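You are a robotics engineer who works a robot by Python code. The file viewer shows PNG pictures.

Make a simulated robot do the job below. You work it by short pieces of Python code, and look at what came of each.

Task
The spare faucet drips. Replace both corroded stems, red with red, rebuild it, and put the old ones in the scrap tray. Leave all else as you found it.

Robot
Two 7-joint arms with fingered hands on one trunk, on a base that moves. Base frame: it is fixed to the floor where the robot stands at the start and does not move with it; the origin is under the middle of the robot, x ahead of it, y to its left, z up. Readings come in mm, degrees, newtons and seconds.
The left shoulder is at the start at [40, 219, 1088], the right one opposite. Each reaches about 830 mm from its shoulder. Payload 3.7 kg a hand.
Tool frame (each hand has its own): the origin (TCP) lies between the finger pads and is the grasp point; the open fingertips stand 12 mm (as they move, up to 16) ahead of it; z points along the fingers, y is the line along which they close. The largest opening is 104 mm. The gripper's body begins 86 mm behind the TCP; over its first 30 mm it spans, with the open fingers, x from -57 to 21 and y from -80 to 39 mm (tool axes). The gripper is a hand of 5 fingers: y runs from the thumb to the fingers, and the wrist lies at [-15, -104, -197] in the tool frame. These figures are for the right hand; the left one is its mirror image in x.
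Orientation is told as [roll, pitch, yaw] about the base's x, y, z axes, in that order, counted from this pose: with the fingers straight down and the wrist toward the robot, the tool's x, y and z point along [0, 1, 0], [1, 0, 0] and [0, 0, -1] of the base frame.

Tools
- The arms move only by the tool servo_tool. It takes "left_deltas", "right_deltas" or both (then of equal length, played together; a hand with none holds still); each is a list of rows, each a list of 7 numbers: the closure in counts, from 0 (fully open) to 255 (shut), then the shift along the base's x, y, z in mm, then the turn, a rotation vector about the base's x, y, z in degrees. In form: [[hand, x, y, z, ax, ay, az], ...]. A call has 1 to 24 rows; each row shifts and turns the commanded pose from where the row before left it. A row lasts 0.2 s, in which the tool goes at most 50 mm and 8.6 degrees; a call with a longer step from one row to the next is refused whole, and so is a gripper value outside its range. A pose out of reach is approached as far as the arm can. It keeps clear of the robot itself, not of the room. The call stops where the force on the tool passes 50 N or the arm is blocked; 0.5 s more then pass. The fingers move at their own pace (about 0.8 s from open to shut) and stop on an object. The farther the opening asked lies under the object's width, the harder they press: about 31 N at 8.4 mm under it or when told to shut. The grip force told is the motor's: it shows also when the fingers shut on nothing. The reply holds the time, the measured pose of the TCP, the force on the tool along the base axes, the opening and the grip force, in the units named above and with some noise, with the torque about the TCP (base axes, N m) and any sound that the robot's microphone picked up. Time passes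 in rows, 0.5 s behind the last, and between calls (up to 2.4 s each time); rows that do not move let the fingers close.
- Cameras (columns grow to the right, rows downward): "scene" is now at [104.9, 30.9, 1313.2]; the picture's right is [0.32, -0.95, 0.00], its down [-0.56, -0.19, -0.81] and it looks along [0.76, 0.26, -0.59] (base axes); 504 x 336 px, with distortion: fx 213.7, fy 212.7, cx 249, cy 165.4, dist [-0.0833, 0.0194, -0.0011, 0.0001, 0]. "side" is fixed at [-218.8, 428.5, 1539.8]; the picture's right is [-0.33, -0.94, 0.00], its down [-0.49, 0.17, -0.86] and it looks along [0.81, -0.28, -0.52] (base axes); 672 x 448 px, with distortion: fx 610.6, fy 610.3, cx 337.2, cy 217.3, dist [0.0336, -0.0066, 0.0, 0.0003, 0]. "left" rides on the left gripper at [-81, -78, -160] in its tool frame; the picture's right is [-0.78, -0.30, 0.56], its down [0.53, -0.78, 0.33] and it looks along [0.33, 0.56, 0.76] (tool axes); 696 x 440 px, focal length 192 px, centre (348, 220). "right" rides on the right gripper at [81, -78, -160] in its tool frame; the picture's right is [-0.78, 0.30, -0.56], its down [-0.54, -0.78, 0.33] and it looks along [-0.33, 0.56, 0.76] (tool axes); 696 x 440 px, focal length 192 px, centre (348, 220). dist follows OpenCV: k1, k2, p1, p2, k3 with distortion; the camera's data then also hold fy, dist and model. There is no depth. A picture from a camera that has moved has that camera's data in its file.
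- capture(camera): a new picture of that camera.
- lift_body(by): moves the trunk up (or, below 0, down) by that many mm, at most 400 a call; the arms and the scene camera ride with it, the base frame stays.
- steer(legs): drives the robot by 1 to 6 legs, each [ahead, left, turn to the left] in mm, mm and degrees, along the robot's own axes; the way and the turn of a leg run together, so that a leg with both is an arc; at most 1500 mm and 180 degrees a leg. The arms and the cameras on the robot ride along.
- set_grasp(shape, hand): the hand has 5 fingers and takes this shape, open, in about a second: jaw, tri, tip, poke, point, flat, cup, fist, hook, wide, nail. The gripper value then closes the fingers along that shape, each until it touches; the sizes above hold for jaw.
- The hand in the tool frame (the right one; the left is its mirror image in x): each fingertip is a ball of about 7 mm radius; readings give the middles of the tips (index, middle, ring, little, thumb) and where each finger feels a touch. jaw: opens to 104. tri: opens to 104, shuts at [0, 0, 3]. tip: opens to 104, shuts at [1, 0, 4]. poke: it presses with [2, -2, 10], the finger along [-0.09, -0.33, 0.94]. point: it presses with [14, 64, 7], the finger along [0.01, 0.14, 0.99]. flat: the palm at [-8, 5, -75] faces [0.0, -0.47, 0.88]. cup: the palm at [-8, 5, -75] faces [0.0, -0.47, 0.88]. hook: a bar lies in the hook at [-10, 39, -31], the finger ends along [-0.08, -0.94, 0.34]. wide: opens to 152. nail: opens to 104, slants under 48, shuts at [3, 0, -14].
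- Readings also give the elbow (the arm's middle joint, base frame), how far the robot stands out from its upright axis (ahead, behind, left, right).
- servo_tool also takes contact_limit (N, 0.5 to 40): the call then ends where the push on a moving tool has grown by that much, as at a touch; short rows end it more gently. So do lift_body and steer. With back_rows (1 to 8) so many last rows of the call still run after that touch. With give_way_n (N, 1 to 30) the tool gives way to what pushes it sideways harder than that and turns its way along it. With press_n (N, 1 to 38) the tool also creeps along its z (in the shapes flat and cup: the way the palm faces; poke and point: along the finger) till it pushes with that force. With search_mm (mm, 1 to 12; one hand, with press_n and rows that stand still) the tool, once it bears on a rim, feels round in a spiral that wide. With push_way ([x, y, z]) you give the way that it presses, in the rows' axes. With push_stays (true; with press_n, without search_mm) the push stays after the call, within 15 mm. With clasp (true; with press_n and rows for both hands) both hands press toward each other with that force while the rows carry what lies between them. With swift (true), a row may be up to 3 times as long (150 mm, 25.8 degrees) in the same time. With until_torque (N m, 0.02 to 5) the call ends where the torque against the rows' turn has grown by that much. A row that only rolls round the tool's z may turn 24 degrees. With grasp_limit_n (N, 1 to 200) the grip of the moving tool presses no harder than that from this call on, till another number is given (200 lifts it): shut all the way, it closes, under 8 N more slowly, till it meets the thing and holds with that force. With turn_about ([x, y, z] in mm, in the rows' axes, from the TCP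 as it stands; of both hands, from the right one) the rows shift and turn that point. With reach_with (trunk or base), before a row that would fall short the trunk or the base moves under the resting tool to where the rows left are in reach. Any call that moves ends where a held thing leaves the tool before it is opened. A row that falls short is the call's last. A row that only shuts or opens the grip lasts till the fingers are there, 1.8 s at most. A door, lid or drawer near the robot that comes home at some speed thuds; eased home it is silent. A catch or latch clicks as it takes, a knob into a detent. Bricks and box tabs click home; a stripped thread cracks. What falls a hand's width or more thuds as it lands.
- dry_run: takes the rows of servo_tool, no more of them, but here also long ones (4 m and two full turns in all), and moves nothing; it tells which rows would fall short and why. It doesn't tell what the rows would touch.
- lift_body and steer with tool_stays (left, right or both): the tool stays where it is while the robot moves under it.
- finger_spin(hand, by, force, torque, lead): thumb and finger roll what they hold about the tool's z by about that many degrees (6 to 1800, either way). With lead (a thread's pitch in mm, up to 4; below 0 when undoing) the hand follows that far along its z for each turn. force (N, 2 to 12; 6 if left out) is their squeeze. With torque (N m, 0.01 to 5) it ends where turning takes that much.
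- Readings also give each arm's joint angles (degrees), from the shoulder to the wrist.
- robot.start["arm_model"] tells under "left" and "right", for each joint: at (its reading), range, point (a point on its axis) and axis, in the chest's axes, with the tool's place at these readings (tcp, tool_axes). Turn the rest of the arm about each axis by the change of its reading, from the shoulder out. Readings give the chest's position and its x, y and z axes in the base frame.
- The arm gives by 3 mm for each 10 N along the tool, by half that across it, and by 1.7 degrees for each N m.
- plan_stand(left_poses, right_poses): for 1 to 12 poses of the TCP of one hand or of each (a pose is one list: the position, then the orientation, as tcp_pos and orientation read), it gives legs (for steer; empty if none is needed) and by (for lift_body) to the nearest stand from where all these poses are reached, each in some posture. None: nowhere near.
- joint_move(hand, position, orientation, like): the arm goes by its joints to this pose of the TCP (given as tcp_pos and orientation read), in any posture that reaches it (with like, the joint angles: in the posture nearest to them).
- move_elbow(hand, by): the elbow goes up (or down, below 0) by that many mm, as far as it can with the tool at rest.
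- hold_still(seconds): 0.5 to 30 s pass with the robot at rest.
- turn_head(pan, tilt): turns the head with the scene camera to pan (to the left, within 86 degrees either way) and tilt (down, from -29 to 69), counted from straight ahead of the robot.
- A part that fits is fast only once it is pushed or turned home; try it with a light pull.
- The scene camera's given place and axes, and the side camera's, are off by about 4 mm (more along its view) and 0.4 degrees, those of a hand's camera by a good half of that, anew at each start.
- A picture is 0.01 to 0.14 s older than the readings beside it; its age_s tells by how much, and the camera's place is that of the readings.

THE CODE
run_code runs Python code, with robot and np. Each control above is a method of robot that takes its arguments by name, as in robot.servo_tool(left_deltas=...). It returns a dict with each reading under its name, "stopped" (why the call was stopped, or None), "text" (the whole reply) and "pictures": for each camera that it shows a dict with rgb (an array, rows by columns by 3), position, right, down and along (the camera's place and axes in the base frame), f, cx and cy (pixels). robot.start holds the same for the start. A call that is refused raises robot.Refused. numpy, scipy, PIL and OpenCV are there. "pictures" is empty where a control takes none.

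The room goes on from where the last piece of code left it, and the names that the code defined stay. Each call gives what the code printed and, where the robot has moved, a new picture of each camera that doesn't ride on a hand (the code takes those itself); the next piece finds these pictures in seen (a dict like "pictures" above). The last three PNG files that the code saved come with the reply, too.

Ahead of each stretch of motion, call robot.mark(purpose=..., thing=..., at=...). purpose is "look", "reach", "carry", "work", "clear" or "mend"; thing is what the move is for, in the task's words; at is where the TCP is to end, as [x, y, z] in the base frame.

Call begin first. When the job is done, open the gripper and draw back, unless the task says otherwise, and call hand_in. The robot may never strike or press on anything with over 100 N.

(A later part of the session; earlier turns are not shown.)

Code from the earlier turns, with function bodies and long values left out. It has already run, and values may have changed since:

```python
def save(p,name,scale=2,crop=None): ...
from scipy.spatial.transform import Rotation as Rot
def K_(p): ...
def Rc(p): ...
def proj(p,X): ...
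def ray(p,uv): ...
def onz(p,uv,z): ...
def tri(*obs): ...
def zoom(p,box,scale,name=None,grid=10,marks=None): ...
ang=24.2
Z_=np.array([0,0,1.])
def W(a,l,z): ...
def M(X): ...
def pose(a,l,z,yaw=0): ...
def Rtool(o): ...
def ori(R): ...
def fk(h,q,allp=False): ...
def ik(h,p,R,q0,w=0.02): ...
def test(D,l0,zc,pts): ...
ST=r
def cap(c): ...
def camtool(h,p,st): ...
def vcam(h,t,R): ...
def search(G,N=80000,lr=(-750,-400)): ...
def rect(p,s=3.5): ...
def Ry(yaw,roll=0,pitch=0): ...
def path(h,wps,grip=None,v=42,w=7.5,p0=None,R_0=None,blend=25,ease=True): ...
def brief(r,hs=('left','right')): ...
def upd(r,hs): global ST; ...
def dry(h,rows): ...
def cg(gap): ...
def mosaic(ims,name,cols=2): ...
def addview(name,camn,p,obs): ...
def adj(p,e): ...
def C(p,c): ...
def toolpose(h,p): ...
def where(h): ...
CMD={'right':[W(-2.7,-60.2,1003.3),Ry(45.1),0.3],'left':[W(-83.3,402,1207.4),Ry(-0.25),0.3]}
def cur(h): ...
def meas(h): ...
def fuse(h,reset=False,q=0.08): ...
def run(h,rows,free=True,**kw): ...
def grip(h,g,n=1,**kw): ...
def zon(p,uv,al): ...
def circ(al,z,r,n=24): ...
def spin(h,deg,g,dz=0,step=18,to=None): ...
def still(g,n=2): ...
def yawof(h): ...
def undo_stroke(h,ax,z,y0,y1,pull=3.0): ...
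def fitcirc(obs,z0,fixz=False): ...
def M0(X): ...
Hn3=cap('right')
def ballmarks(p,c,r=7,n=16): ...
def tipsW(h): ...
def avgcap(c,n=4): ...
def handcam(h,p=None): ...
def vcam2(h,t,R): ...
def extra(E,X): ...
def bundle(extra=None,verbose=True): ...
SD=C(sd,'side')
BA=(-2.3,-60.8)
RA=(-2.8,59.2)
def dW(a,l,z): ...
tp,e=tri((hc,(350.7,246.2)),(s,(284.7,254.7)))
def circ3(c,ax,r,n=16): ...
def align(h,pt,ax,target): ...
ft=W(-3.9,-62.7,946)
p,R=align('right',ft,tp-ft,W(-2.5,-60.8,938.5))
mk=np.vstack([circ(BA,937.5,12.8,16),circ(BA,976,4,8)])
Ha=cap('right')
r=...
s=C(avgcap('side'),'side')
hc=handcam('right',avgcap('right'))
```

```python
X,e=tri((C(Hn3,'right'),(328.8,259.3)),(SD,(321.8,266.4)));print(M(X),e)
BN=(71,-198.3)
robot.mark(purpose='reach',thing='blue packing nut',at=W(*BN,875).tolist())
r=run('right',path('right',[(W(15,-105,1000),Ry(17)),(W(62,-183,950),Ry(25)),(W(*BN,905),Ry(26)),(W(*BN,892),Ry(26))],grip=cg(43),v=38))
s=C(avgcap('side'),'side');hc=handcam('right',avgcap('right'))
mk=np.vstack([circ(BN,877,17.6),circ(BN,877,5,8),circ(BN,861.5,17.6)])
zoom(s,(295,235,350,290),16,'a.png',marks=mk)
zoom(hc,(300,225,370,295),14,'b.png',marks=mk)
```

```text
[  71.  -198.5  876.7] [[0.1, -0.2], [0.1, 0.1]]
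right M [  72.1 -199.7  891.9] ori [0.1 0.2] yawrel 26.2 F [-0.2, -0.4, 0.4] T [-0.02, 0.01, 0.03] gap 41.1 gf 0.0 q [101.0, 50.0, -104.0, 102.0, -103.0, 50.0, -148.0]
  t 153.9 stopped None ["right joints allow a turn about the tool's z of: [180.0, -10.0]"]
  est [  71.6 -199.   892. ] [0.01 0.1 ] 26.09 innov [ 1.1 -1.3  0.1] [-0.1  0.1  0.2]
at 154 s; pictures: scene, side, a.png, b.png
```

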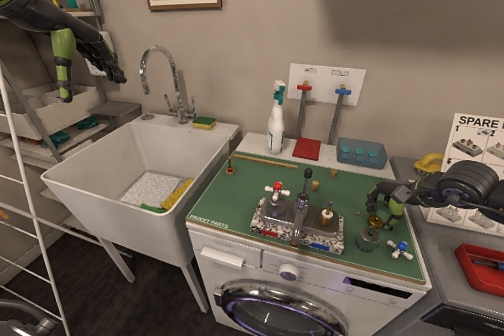

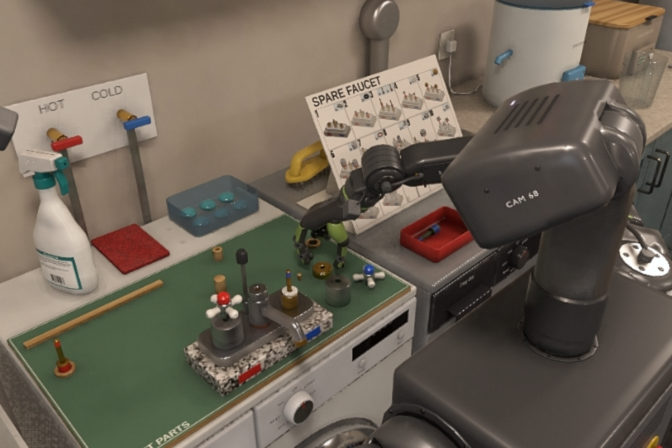

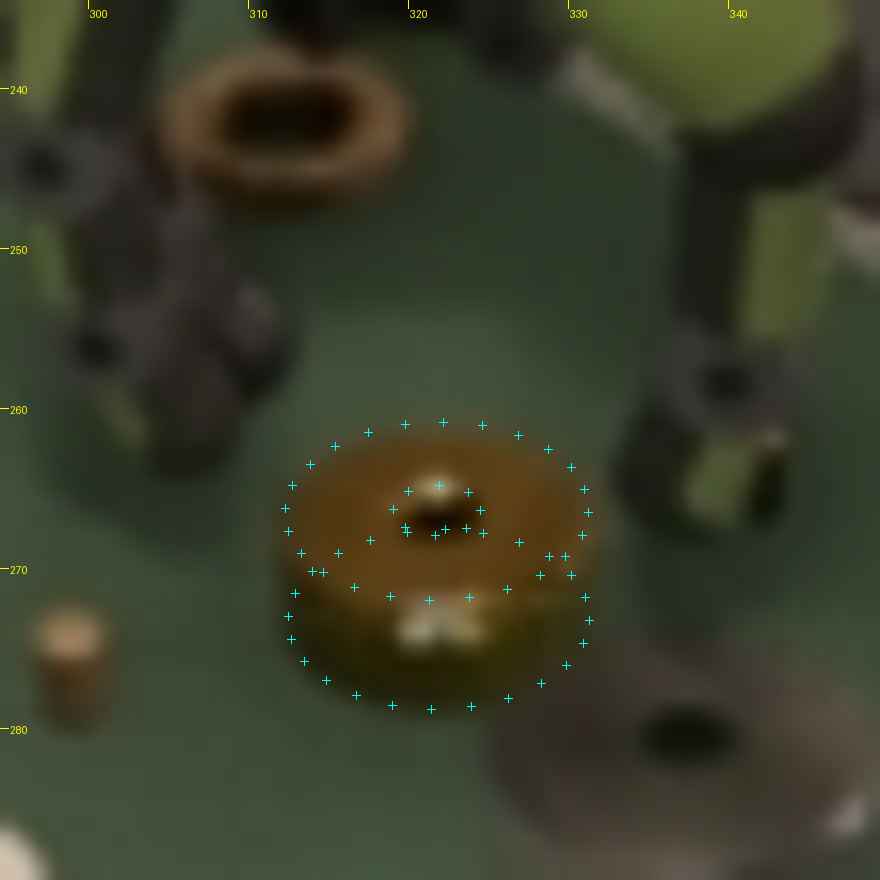

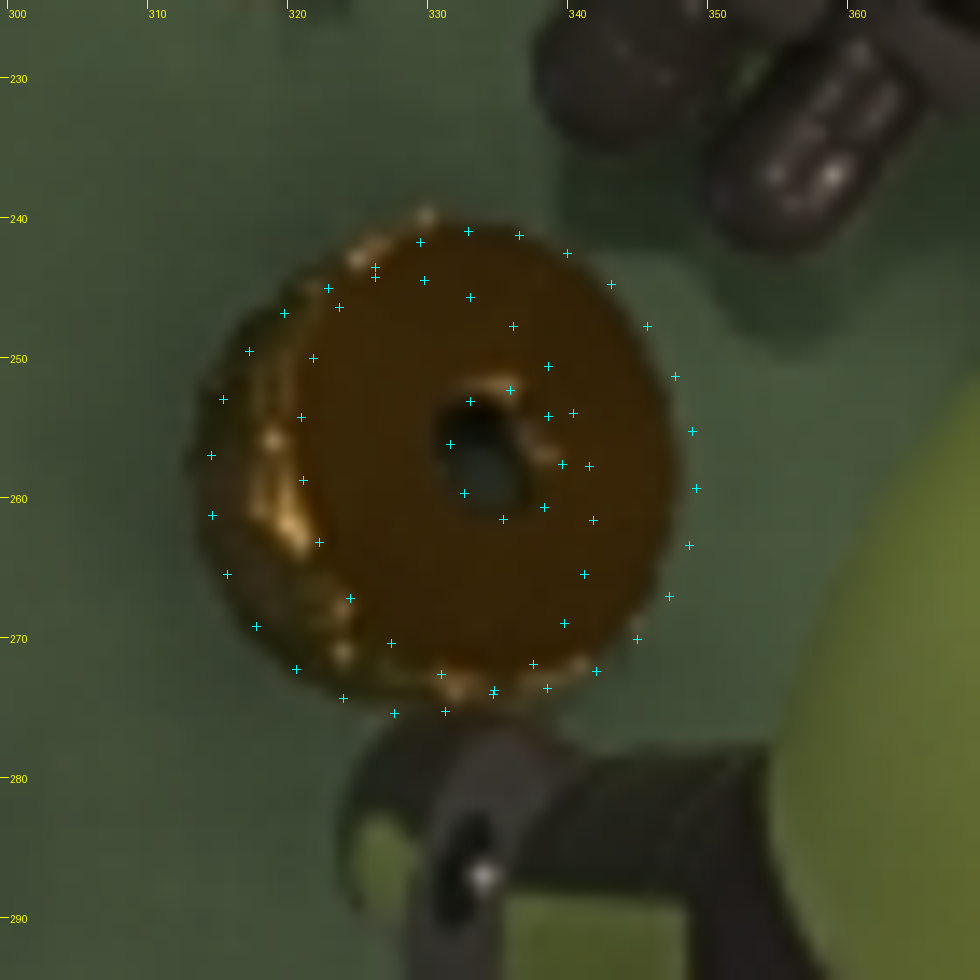

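```python
r=run('right',path('right',[(W(70.7,-197.8,875.3),Ry(26))],v=8))
r=grip('right',255,n=2,grasp_limit_n=10);print(r['right_fingertips'])
Ha=cap('right')
robot.mark(purpose='carry',thing='blue packing nut',at=W(*BA,942).tolist())
t,R=cur('right')
rows=[[255,0,0,d,0,0,0] for d in (3,10)]
rows+=path('right',[(W(60,-180,960),Ry(29)),(W(10,-90,1005),Ry(41)),(W(*BA,1004),Ry(43)),(W(*BA,994),Ry(43))],p0=t+[0,0,13],R_0=R,v=34)
r=run('right',rows);print(r['right_fingertips'])
s=C(avgcap('side'),'side');hc=handcam('right',avgcap('right'))
mk=np.vstack([circ(BA,995.5,17.6),circ(BA,995.5,5,8),circ(BA,980,17.6),circ(BA,937.5,12.8)])
zoom(s,(260,235,320,310),14,'a.png',marks=mk)
zoom(hc,(300,225,370,295),14,'b.png',marks=mk)
```

```text
right M [  71.6 -197.4  875.6] ori [0.  0.3] yawrel 26.0 F [0.4, 0.1, -0.2] T [-0.01, -0.01, 0.03] gap 41.1 gf 0.1 q [99.0, 50.0, -105.0, 102.0, -105.0, 49.0, -147.0]
  t 155.0 stopped None ["right joints allow a turn about the tool's z of: [330.0, -10.0]"]
  est [  71.  -197.6  875.4] [-0.    0.11] 26.02 innov [0.7 0.4 0.3] [-0.2  0.2  0.1]
right M [  71.6 -197.5  875.7] ori [0.  0.2] yawrel 26.0 F [0.3, -0.4, -0.5] T [0.04, 0.02, -0.01] gap 30.2 gf 6.9 q [99.0, 50.0, -105.0, 102.0, -105.0, 49.0, -147.0]
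  t 156.3 stopped None ['left_mean force: [0.19, 0.08, -0.03]', 'right_mean force: [0.03, -0.07, 0.23]', 'right_touch: [[6.9, 16.1, 4.2], [-8.7, 15.8, 3.9], -, -, [0.2, -18.6, 2.4]]', "right joints allow a turn about the tool's z of: [330.0, -10.0]"]
  cmd [  71.  -197.6  875.4] meas [  71.5 -197.5  875.6]
[[9.0, 21.5, 4.0], [-7.6, 21.8, 4.7], [-25.2, -7.3, -58.6], [-36.3, -7.7, -64.7], [0.8, -23.3, 2.6]]
right M [ -4.6 -61.9 993.4] ori [ 0.  -0.2] yawrel 43.1 F [-0.4, 0.0, 0.6] T [0.04, -0.01, -0.01] gap 30.2 gf 7.2 q [111.0, 37.0, -97.0, 109.0, -91.0, 58.0, -147.0]
  t 159.0 stopped None ['right_touch: [[7.4, 15.6, 4.2], [-7.9, 16.1, 3.8], -, -, [-1.0, -18.3, 3.1]]', "right joints allow a turn about the tool's z of: [350.0, -10.0]"]
  est [ -3.2 -61.1 993.9] [-0.   -0.06] 43.05 innov [-2.4 -0.7 -0.4] [ 0.1 -0.1  0.1]
[[9.2, 21.2, 4.0], [-7.6, 21.8, 4.7], [-25.7, -5.1, -66.2], [-37.2, -4.7, -71.3], [0.2, -23.5, 3.3]]
at 159 s; pictures: scene, side, a.png, b.png
```

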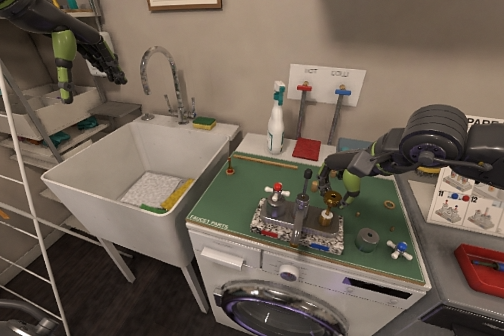

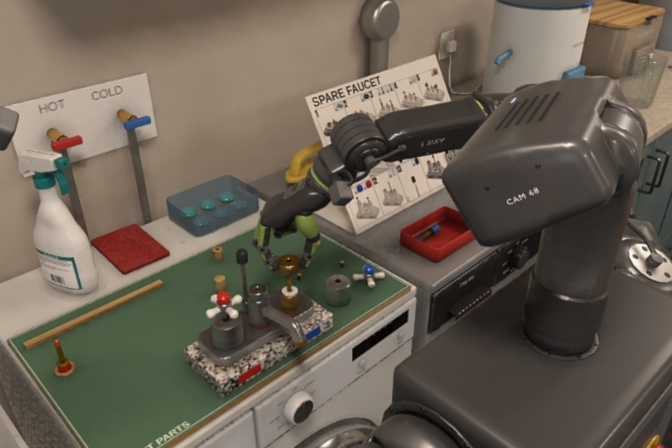

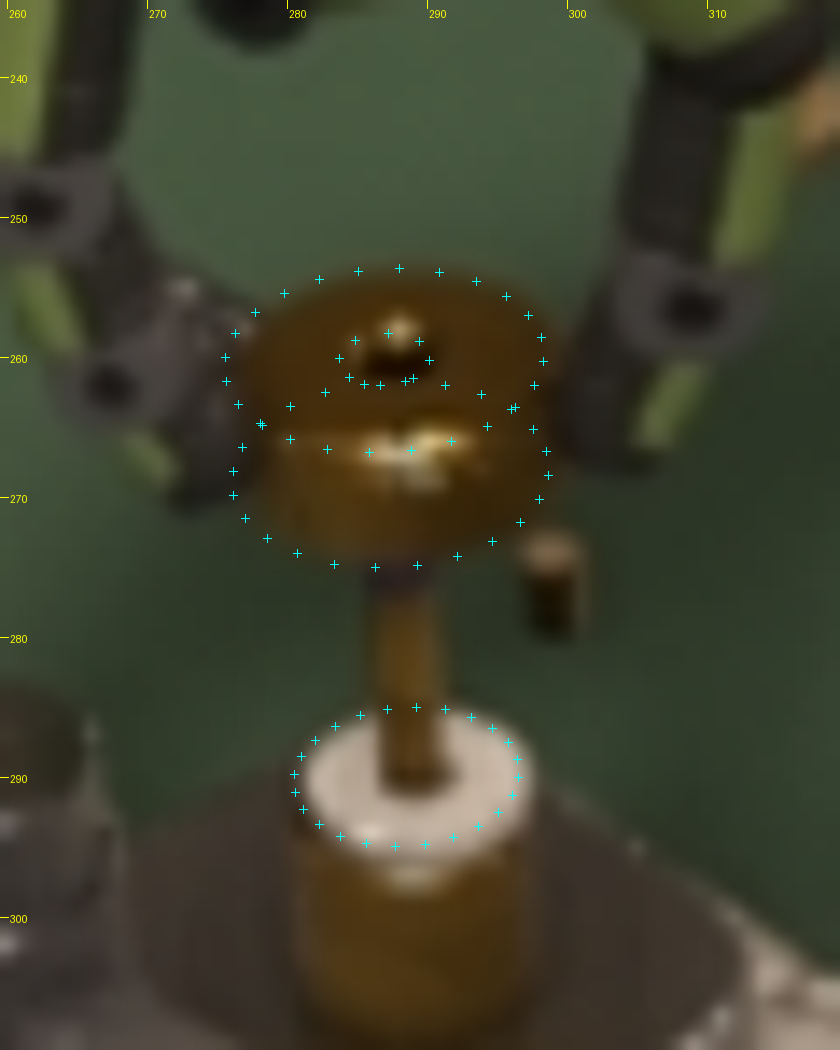

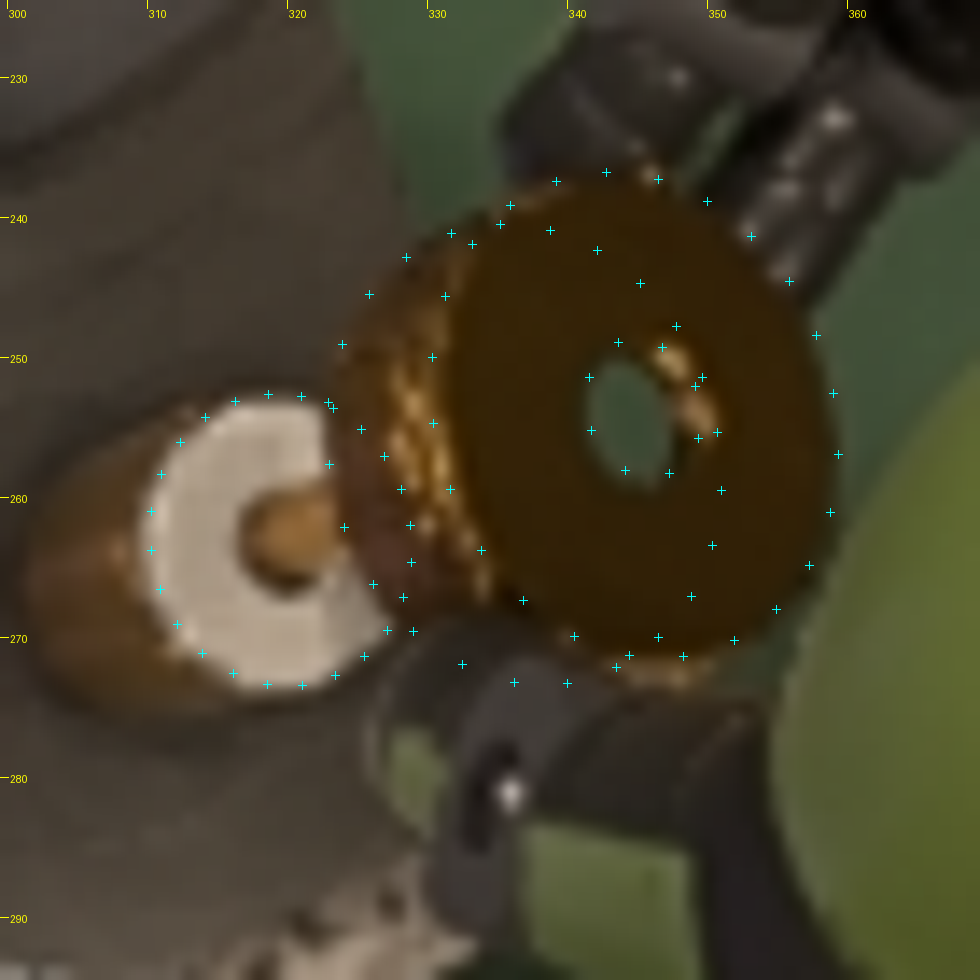

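```python
rows=[[255,*dW(0.3,0.3,-5),0,0,0],[255,0,0,-5,0,0,0],[255,0,0,-4,0,0,0]]+[[255,0,0,-2,0,0,0]]*4+[[255,0,0,-5,0,0,0]]*3+[[255,0,0,-3,0,0,0]]+[[255,0,0,-1.3,0,0,0]]*13
r=run('right',rows,contact_limit=3);print(r['right_fingertips'])
s=C(avgcap('side'),'side');hc=handcam('right',avgcap('right'))
mk=np.vstack([circ(BA,943.5,17.6),circ(BA,928,17.6),circ(BA,976,4,8)])
zoom(s,(260,250,320,315),14,'a.png',marks=mk)
zoom(hc,(305,225,375,295),14,'b.png',marks=mk)
```

```text
right M [ -2.8 -60.  944.3] ori [0. 0.] yawrel 43.2 F [-0.6, 0.2, 1.2] T [0.03, -0.01, 0.05] gap 28.3 gf 8.6 q [106.0, 38.0, -99.0, 111.0, -99.0, 54.0, -143.0]
  t 163.9 stopped stopped in row 22 (right hand): the force on the tool changed by as much as was asked; the commanded pose now lies on the row's line, as far along as the tool got ['right_touch: [[6.6, 16.0, 4.1], [-8.2, 16.1, 3.4], -, -, [-0.1, -18.9, 2.8]]', "right joints allow a turn about the tool's z of: [340.0, -10.0]", "stopped in row 22 (right hand): the force on the tool changed by as much as was asked; the commanded pose now lies on the row's line, as far along as the tool got"]
  est [ -2.8 -60.6 944.2] [-0.08 -0.09] 43.18 innov [0.  0.2 7.3] [ 0.  -0.1  0.1]
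[[9.2, 21.2, 4.0], [-9.2, 20.9, 4.1], [-25.7, -5.1, -66.2], [-37.2, -4.7, -71.3], [1.1, -23.3, 3.6]]
at 164 s; pictures: scene, side, a.png, b.png
```

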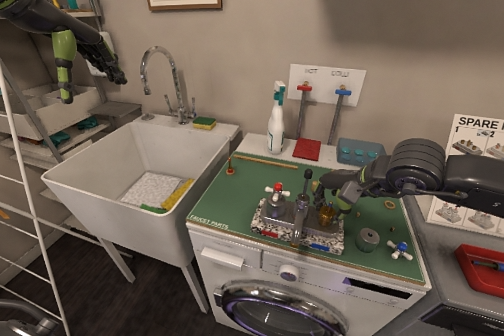

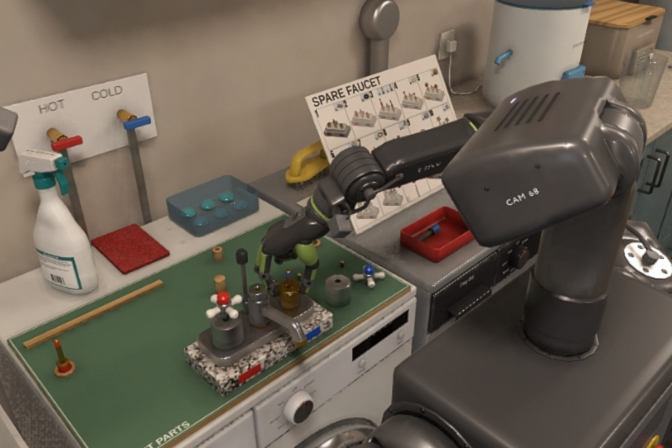

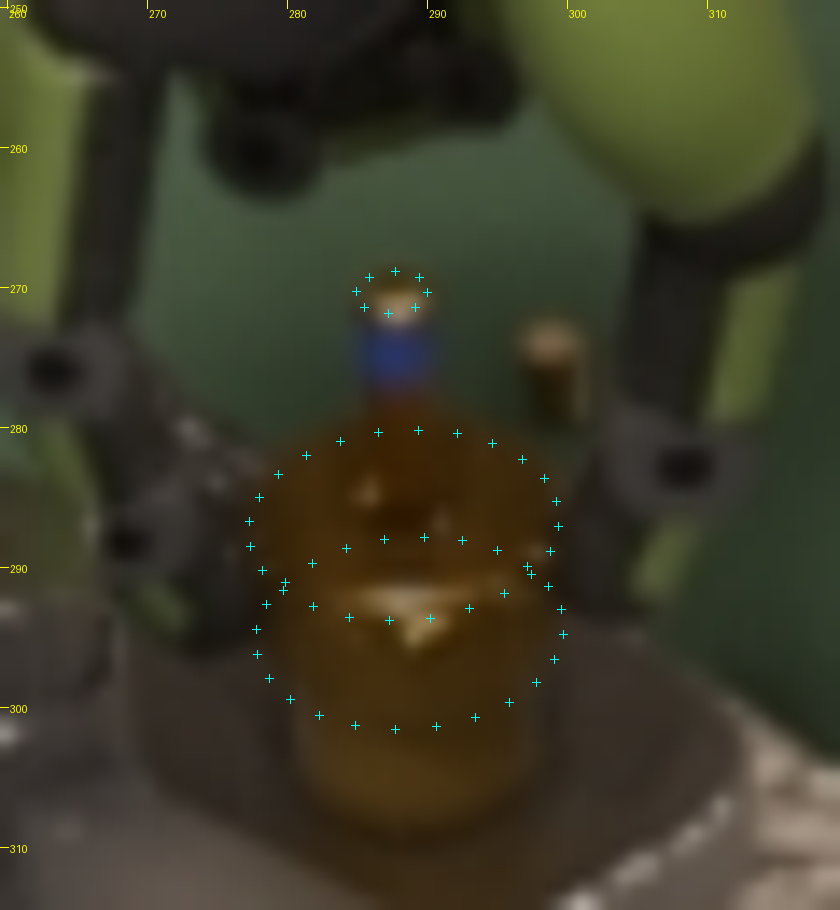

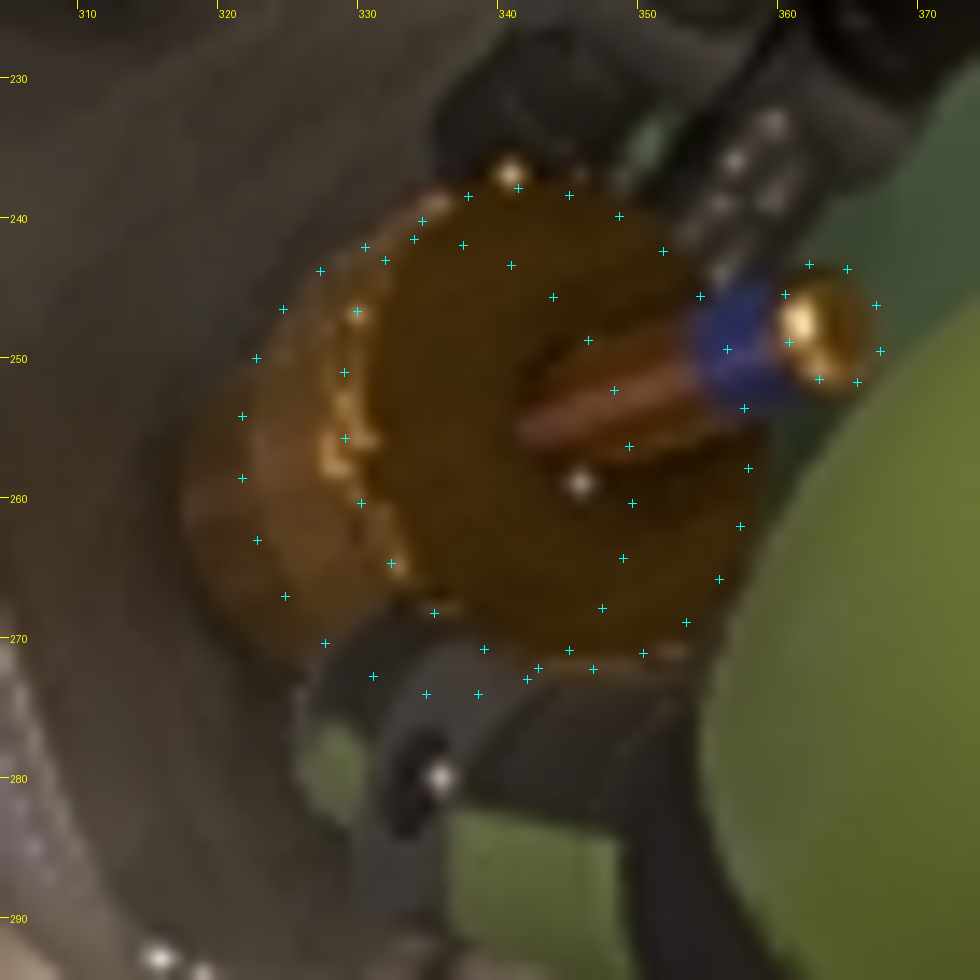

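```python
robot.mark(purpose='work',thing='blue packing nut',at=W(*BA,941).tolist())
CMD['right'][0][2]-=0.6
t,_=cur('right');d=W(-2.4,-60.6,0)-t;d[2]=-1.2
r=run('right',[[255,*d.tolist(),0,0,0]]+spin('right',-103,255,dz=-0.4,step=14)+still(255),free=False,until_torque=0.25,grasp_limit_n=12)
Ha=avgcap('side')
r=run('right',[[255,0,0,2,0,0,0]]*2+[[255,0,0,1,0,0,0]]+still(255),free=False)
hc=handcam('right',avgcap('right'))
zoom(hc,(305,225,375,295),14,'b.png',marks=mk)
```

```text
right M [ -2.  -60.7 944.3] ori [-0.1 -0.2] yawrel -60.1 F [-0.7, 1.9, 2.6] T [0.0, 0.0, 0.03] gap 29.2 gf 12.3 q [114.0, 6.0, -109.0, 93.0, -90.0, 103.0, -40.0]
  t 166.5 stopped None ['left_mean force: [0.03, 0.02, -0.15]', 'right_mean force: [-0.32, 1.28, 2.6]', 'right_touch: [[6.8, 16.0, 2.0], [-6.7, 15.7, 4.4], -, -, [-0.5, -17.9, 2.6]]', "right joints allow a turn about the tool's z of: [240.0, -120.0]"]
  cmd [ -2.4 -60.6 942. ] meas [ -2.5 -60.7 943.7]
right M [ -1.4 -60.7 944.2] ori [-0.2 -0.1] yawrel -60.0 F [-1.1, 0.9, -4.5] T [0.06, 0.01, 0.0] gap 28.8 gf 12.4 q [114.0, 6.0, -108.0, 93.0, -89.0, 103.0, -40.0]
  t 167.6 stopped None ['left_mean force: [0.0, 0.02, 0.38]', 'right_mean force: [-1.41, 0.86, -4.62]', 'right_touch: [[6.7, 15.1, 3.9], [-7.0, 15.3, 4.3], -, -, [-0.6, -18.1, 2.8]]', "right joints allow a turn about the tool's z of: [240.0, -120.0]"]
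  cmd [ -2.4 -60.6 947. ] meas [ -2.  -61.1 944.3]
at 168 s; pictures: scene, side, b.png
```

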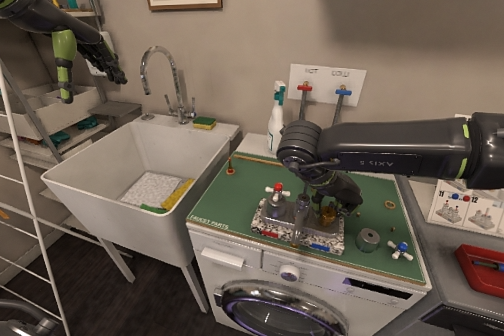

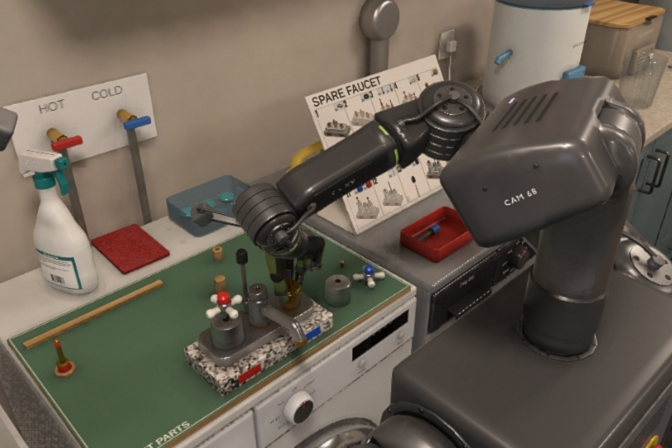

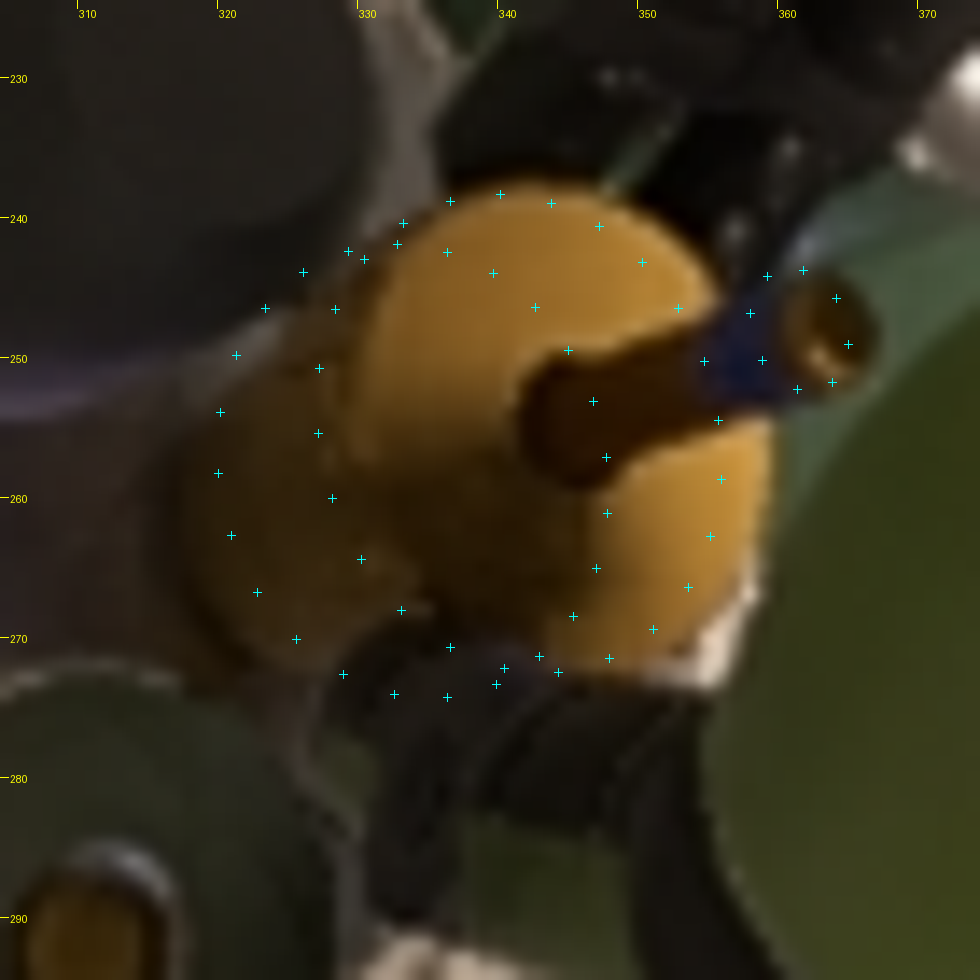

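```python
def do_stroke(h,ax,z,y0,y1,step=20,tq=None,gl=12):
    t,R=cur(h);g=cg(40)
    d=W(*ax,z)-t
    first=-2.5 if ST[h+'_force'][2]<-2.5 else 0
    rows=[[g,0,0,first,0,0,0]];d[2]-=first
    rows+=spin(h,y0-yawof(h),g,to=d,step=22)+[[255,0,0,0,0,0,0]]*2
    turn=spin(h,y1-y0,255,dz=(y1-y0)/360.,step=step)
    if tq is None: r=run(h,rows+turn,free=False,grasp_limit_n=gl)
    else:
        run(h,rows,free=False,grasp_limit_n=gl);r=run(h,turn,free=False,until_torque=tq)
    return r
import io,contextlib
def quiet(f,*a,**k):
    with contextlib.redirect_stdout(io.StringIO()): return f(*a,**k)
NB=103;z=940.0
for k in range(7):
    r=quiet(do_stroke,'right',(-2.4,-60.6),z,45,-60);NB+=105;z-=0.29
    print(NB,r['right_force'],r['right_torque'],r['right_finger_gap'],r['right_orientation'],r['stopped'],r['right_touch'])
    if r['stopped'] or abs(r['right_torque'][2])>0.12: break
hc=handcam('right',avgcap('right'))
mk=np.vstack([circ(BA,941,17.6),circ(BA,976,4,8)])
zoom(hc,(305,225,375,295),14,'b.png',marks=mk)
```

```text
208 [-1.2, -1.6, -0.1] [0.0, 0.01, 0.03] 28.8 [-0.1, -0.3, -36.1] None [[7.0, 15.8, 3.1], [-7.3, 14.5, 3.0], None, None, [0.2, -18.2, 3.2]]
313 [-1.8, -0.1, -0.6] [0.04, 0.03, 0.03] 28.7 [0.3, -0.3, -36.0] None [[7.0, 16.8, 4.3], [-7.1, 16.4, 3.5], None, None, [-1.2, -18.6, 2.5]]
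418 [-1.8, -0.5, 0.4] [0.0, 0.03, 0.01] 27.9 [0.4, -0.2, -36.1] None [[8.4, 16.0, 4.0], [-7.7, 15.4, 3.8], None, None, [-0.3, -19.1, 3.5]]
523 [-2.9, -0.9, -0.4] [0.0, -0.05, 0.03] 28.9 [-0.2, -0.2, -35.8] None [[5.4, 17.2, 3.9], [-5.6, 15.7, 5.0], None, None, [-1.2, -16.7, 2.2]]
628 [-0.9, -0.3, -1.0] [0.03, -0.01, 0.01] 28.7 [0.0, -0.2, -35.8] None [[7.3, 15.3, 2.8], [-7.7, 16.4, 4.3], None, None, [-2.4, -18.4, 3.3]]
733 [-1.6, 0.7, -0.3] [-0.01, 0.0, 0.01] 28.4 [0.1, -0.2, -36.2] None [[5.4, 17.3, 3.6], [-6.7, 15.4, 4.4], None, None, [-0.7, -18.1, 3.0]]
838 [-0.7, 0.0, -0.1] [0.01, 0.0, 0.03] 26.6 [0.1, -0.5, -36.2] None [[6.4, 14.9, 3.4], [-6.2, 17.0, 4.5], None, None, [-0.5, -17.9, 2.3]]
at 205 s; pictures: scene, side, b.png
```

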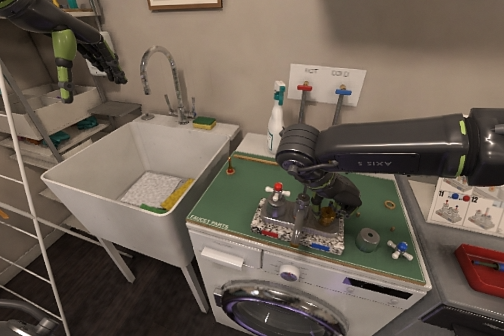

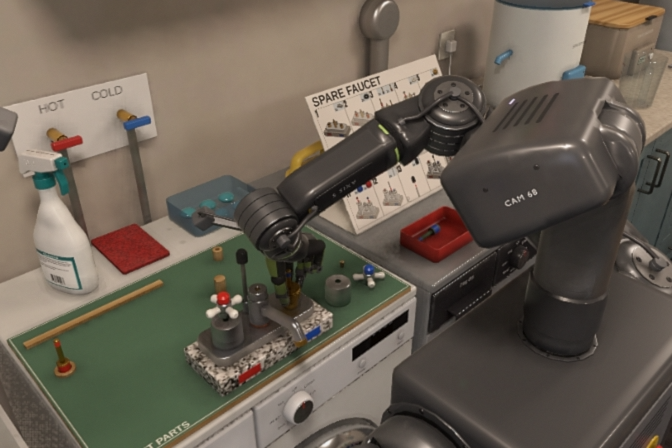

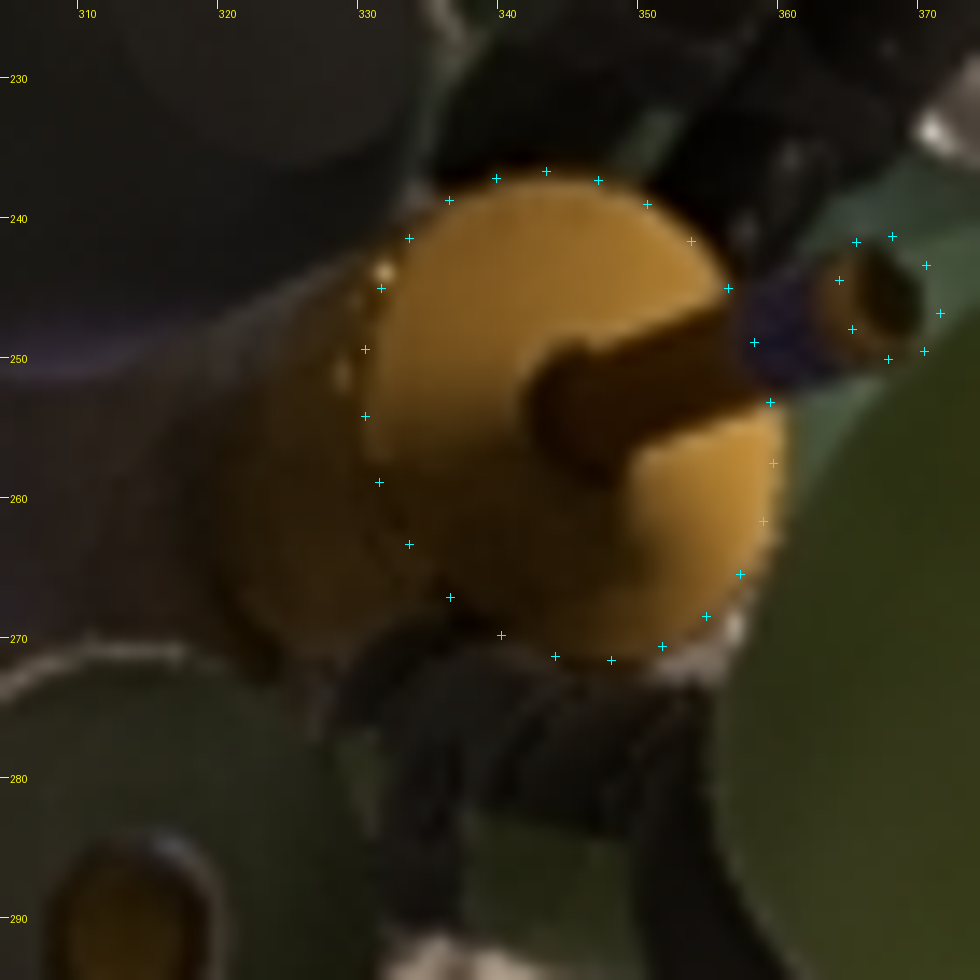

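```python
for k in range(4):
    r=quiet(do_stroke,'right',(-2.4,-60.6),z,45,-60,step=12 if k==0 else 8,tq=0.15,gl=16);z-=0.29
    NB+=45-(r['right_orientation'][2]-ang)
    print(NB,r['right_force'],r['right_torque'],r['right_finger_gap'],r['right_orientation'],r['stopped'],r['right_touch'],r['right_fingertips'])
    if r['stopped'] or abs(r['right_torque'][2])>0.12: break
print(r['text'])
hc=handcam('right',avgcap('right'))
zoom(hc,(305,225,375,295),14,'b.png',marks=mk)
```

```text
943.0 [-0.3, -1.4, 0.3] [0.01, -0.03, 0.05] 26.9 [0.1, -0.4, -35.8] None [[7.8, 16.1, 3.9], [-8.4, 15.0, 3.7], None, None, [1.1, -17.7, 2.8]] [[8.3, 21.4, 4.5], [-9.2, 20.0, 4.7], [-25.1, -4.3, -65.4], [-36.8, -4.5, -70.9], [1.1, -23.2, 3.0]]
1048.3 [-1.1, 1.4, -0.3] [0.02, -0.01, 0.04] 26.3 [0.1, -0.1, -36.1] None [[7.3, 15.7, 3.9], [-7.2, 17.2, 4.2], None, None, [-0.9, -19.1, 3.1]] [[8.8, 19.3, 3.9], [-8.6, 20.4, 4.2], [-25.9, -4.3, -64.6], [-37.1, -4.7, -70.4], [-0.4, -23.5, 2.4]]
1138.8999999999999 [-1.9, -1.3, 0.1] [0.0, 0.02, 0.14] 26.8 [-0.3, -0.2, -21.4] stopped in row 14 (right hand): the torque grew by the amount asked; the commanded pose is now the measured one [[7.8, 16.2, 3.4], [-8.0, 16.9, 4.3], None, None, [-1.7, -17.7, 2.6]] [[10.6, 19.6, 4.2], [-8.6, 20.4, 4.2], [-24.8, -5.2, -66.0], [-37.6, -6.5, -69.5], [-0.9, -22.7, 2.8]]
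clock: 225.7
left_tcp_pos: [275.0, 631.3, 1207.1]
left_orientation: [0.0, 0.1, 24.0]
left_force: [-0.2, 0.1, 0.0]
left_torque: [0.03, -0.03, -0.01]
left_finger_gap: 103.5
left_grasp_force: 0.1
left_shape: jaw
left_fingertips: [[-5.5, 58.0, 3.1], [10.6, 58.9, 4.3], [28.2, 59.5, 0.3], [43.2, 57.9, -19.1], [-0.1, -58.9, 2.0]]
left_joint angles: [5.0, 117.3, 31.6, 91.8, 112.8, -86.2, 15.6]
left_elbow: [-66.4, 558.3, 1245.8]
right_tcp_pos: [538.1, 241.4, 938.7]
right_orientation: [-0.3, -0.2, -21.4]
right_force: [-1.9, -1.3, 0.1]
right_torque: [0.0, 0.02, 0.14]
right_finger_gap: 26.8
right_grasp_force: 15.6
right_shape: tri
right_fingertips: [[10.6, 19.6, 4.2], [-8.6, 20.4, 4.2], [-24.8, -5.2, -66.0], [-37.6, -6.5, -69.5], [-0.9, -22.7, 2.8]]
right_touch: [[7.8, 16.2, 3.4], [-8.0, 16.9, 4.3], -, -, [-1.7, -17.7, 2.6]]
right_joint angles: [121.9, 6.9, -116.5, 100.0, -89.6, 89.2, -49.1]
right_elbow: [481.6, -2.9, 1248.3]
right joints allow a turn about the tool's z of: [250.0, -100.0]
trunk travel left (down, up): [-325.0, 146.0]
robot x, y, heading: [93.5, 85.2, 24.0]
stands out: [515.0, 387.0, 570.0, 301.0]
chest position: [94.2, 91.6, 1086.6]
chest axes: [[0.9136, 0.4066, -0.0008], [-0.4066, 0.9136, -0.002], [-0.0001, 0.0021, 1.0]]
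head pan, tilt: [18.6, 36.3]
stopped in row 14 (right hand): the torque grew by the amount asked; the commanded pose is now the measured one
at 226 s; pictures: scene, side, b.png
```

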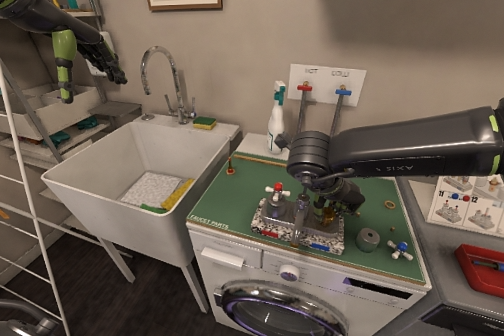

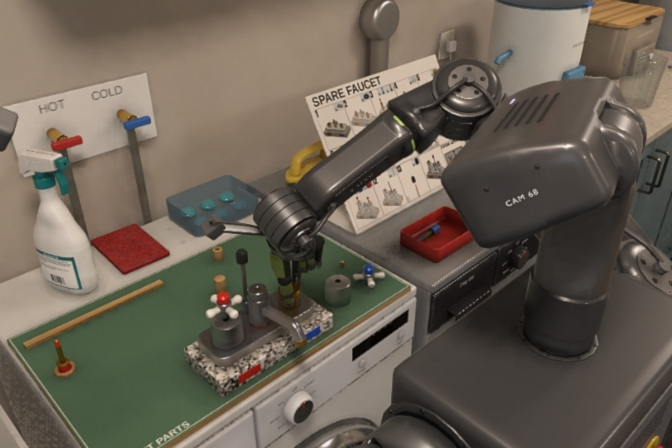

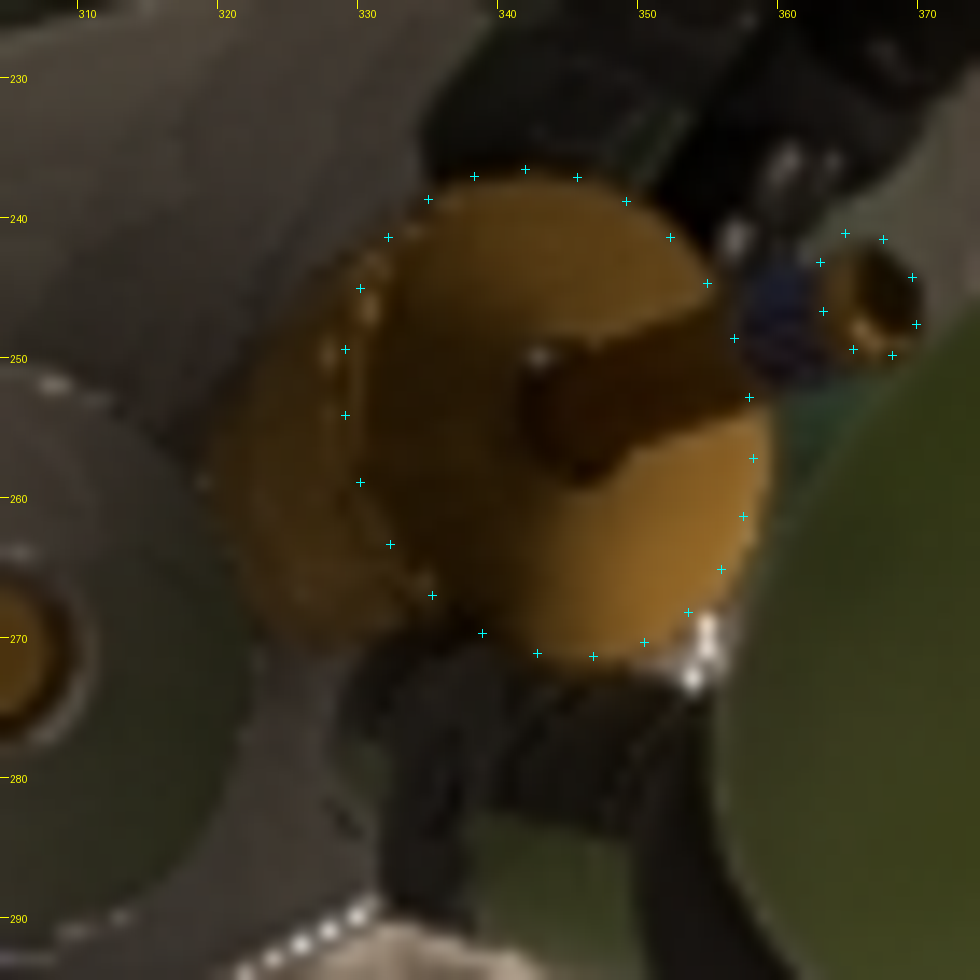

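```python
print(r['right_torque'])
for k in range(3):
    r=run('right',[[255,0,0,0,0,0,-1.5]]*2+still(255),free=False);print(r['right_fingertips'])
    if r['right_torque'][2]>0.2: break
```

```text
[0.0, 0.02, 0.14]
right M [ -3.6 -61.2 938.5] ori [-0.2 -0.4] yawrel -48.3 F [-0.8, 0.6, -0.9] T [-0.01, 0.02, 0.21] gap 27.3 gf 15.8 q [122.0, 6.0, -117.0, 99.0, -88.0, 90.0, -47.0]
  t 226.5 stopped None ['left_mean force: [-0.24, -0.33, -0.01]', 'right_mean force: [-1.21, -0.06, -0.38]', 'right_touch: [[8.0, 15.6, 3.4], [-8.1, 15.8, 4.8], -, -, [-0.8, -17.7, 2.8]]', "right joints allow a turn about the tool's z of: [250.0, -100.0]"]
  cmd [ -3.1 -61.5 939. ] meas [ -3.8 -61.4 939.4]
[[10.6, 19.6, 4.2], [-8.6, 20.4, 4.2], [-24.8, -5.2, -66.0], [-37.6, -6.5, -69.5], [-0.5, -22.8, 2.2]]
at 227 s; pictures: scene, side
```

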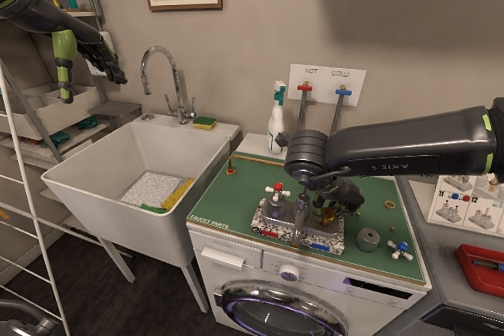

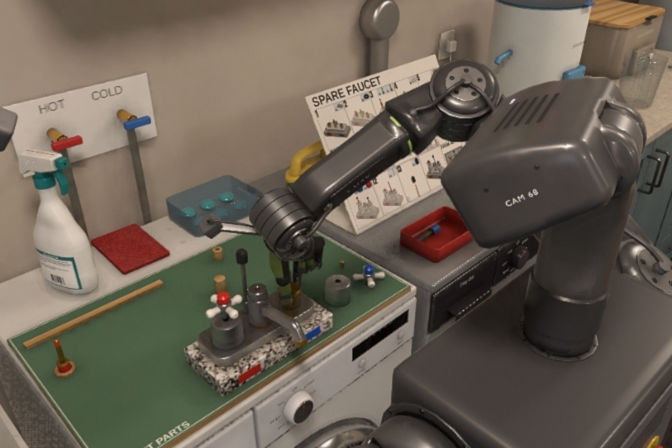

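```python
X,e=tri((C(Hn3,'right'),(258.3,274.5)),(SD,(336.9,280.4)));print('bell hole',M(X),e)
BB=tuple(M(X)[:2])
robot.mark(purpose='clear',thing='blue packing nut',at=W(*BA,985).tolist())
t,R=cur('right')
rows=[[255,0,0,0,0,0,2.5],[cg(42),0,0,0,0,0,0]]
R=Rot.from_euler('z',2.5,degrees=True).as_matrix()@R
rows+=path('right',[(W(*BA,988),Ry(-35))],grip=cg(50),p0=t,R_0=R,v=22)
r=run('right',rows)
robot.mark(purpose='reach',thing='blue bell',at=W(*BB,915).tolist())
r=run('right',path('right',[(W(-2,-110,990),Ry(0)),(W(*BB,950),Ry(30)),(W(*BB,920),Ry(33))],grip=cg(60),v=36))
s=C(avgcap('side'),'side');hc=handcam('right',avgcap('right'))
mk=np.vstack([circ(BA,940.5,17.6),circ(BA,925,17.6),circ(BA,976,4,8),circ(BB,900,5,8),circ(BB,861,22.5)])
zoom(s,(265,255,365,320),12,'a.png',marks=mk)
zoom(hc,(180,120,380,320),6,'b.png',marks=mk)
rows=path('left',[(W(-40,200,1110),Ry(-25)),(W(*RA,1045),Ry(-45))]);
dry('left',rows+[[0,0,0,-110,0,0,0],[0,0,0,0,0,0,50],[0,0,0,0,0,0,55]])
```

```text
bell hole [  -2.4 -167.8  900.6] [[0.2, -0.6], [0.3, 0.0]]
right M [ -2.4 -59.5 988.5] ori [-0.1 -0.2] yawrel -35.1 F [0.4, 0.0, -0.5] T [-0.02, 0.0, 0.01] gap 50.0 gf 0.0 q [126.0, 12.0, -112.0, 102.0, -90.0, 88.0, -61.0]
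  t 228.8 stopped None ["right joints allow a turn about the tool's z of: [270.0, -90.0]"]
  est [ -2.  -60.6 988.6] [-0.04 -0.13] -35.06 innov [0.6 0.4 1. ] [-0.1 -0.2 -0.1]
right M [  -1.8 -168.8  919. ] ori [0.4 0.4] yawrel 33.4 F [0.8, -0.2, 0.9] T [-0.01, -0.03, 0.05] gap 58.4 gf 0.1 q [117.0, 52.0, -117.0, 117.0, -99.0, 46.0, -143.0]
  t 231.4 stopped None ["right joints allow a turn about the tool's z of: [340.0, -10.0]"]
  est [  -2.1 -168.   919.7] [0.13 0.16] 33.17 innov [ 0.7 -0.5 -0.7] [-0.2  0.5  0.4]
left hand would fall short: row 13, 14 (row 13: joint 1, 2 at its end (1 is at the shoulder); short by 2.0 mm and 6.0 degrees; another posture of the arm reaches the last pose; with reach_with the robot looks for a place from which the rows are in reach)
left fingertips at the last pose, as now bent (base frame): [[500.0, 407.0, 933.0], [483.0, 410.0, 932.0], [466.0, 413.0, 936.0], [451.0, 411.0, 955.0], [482.0, 291.0, 934.0]]
at 231 s; pictures: scene, side, a.png, b.png
```

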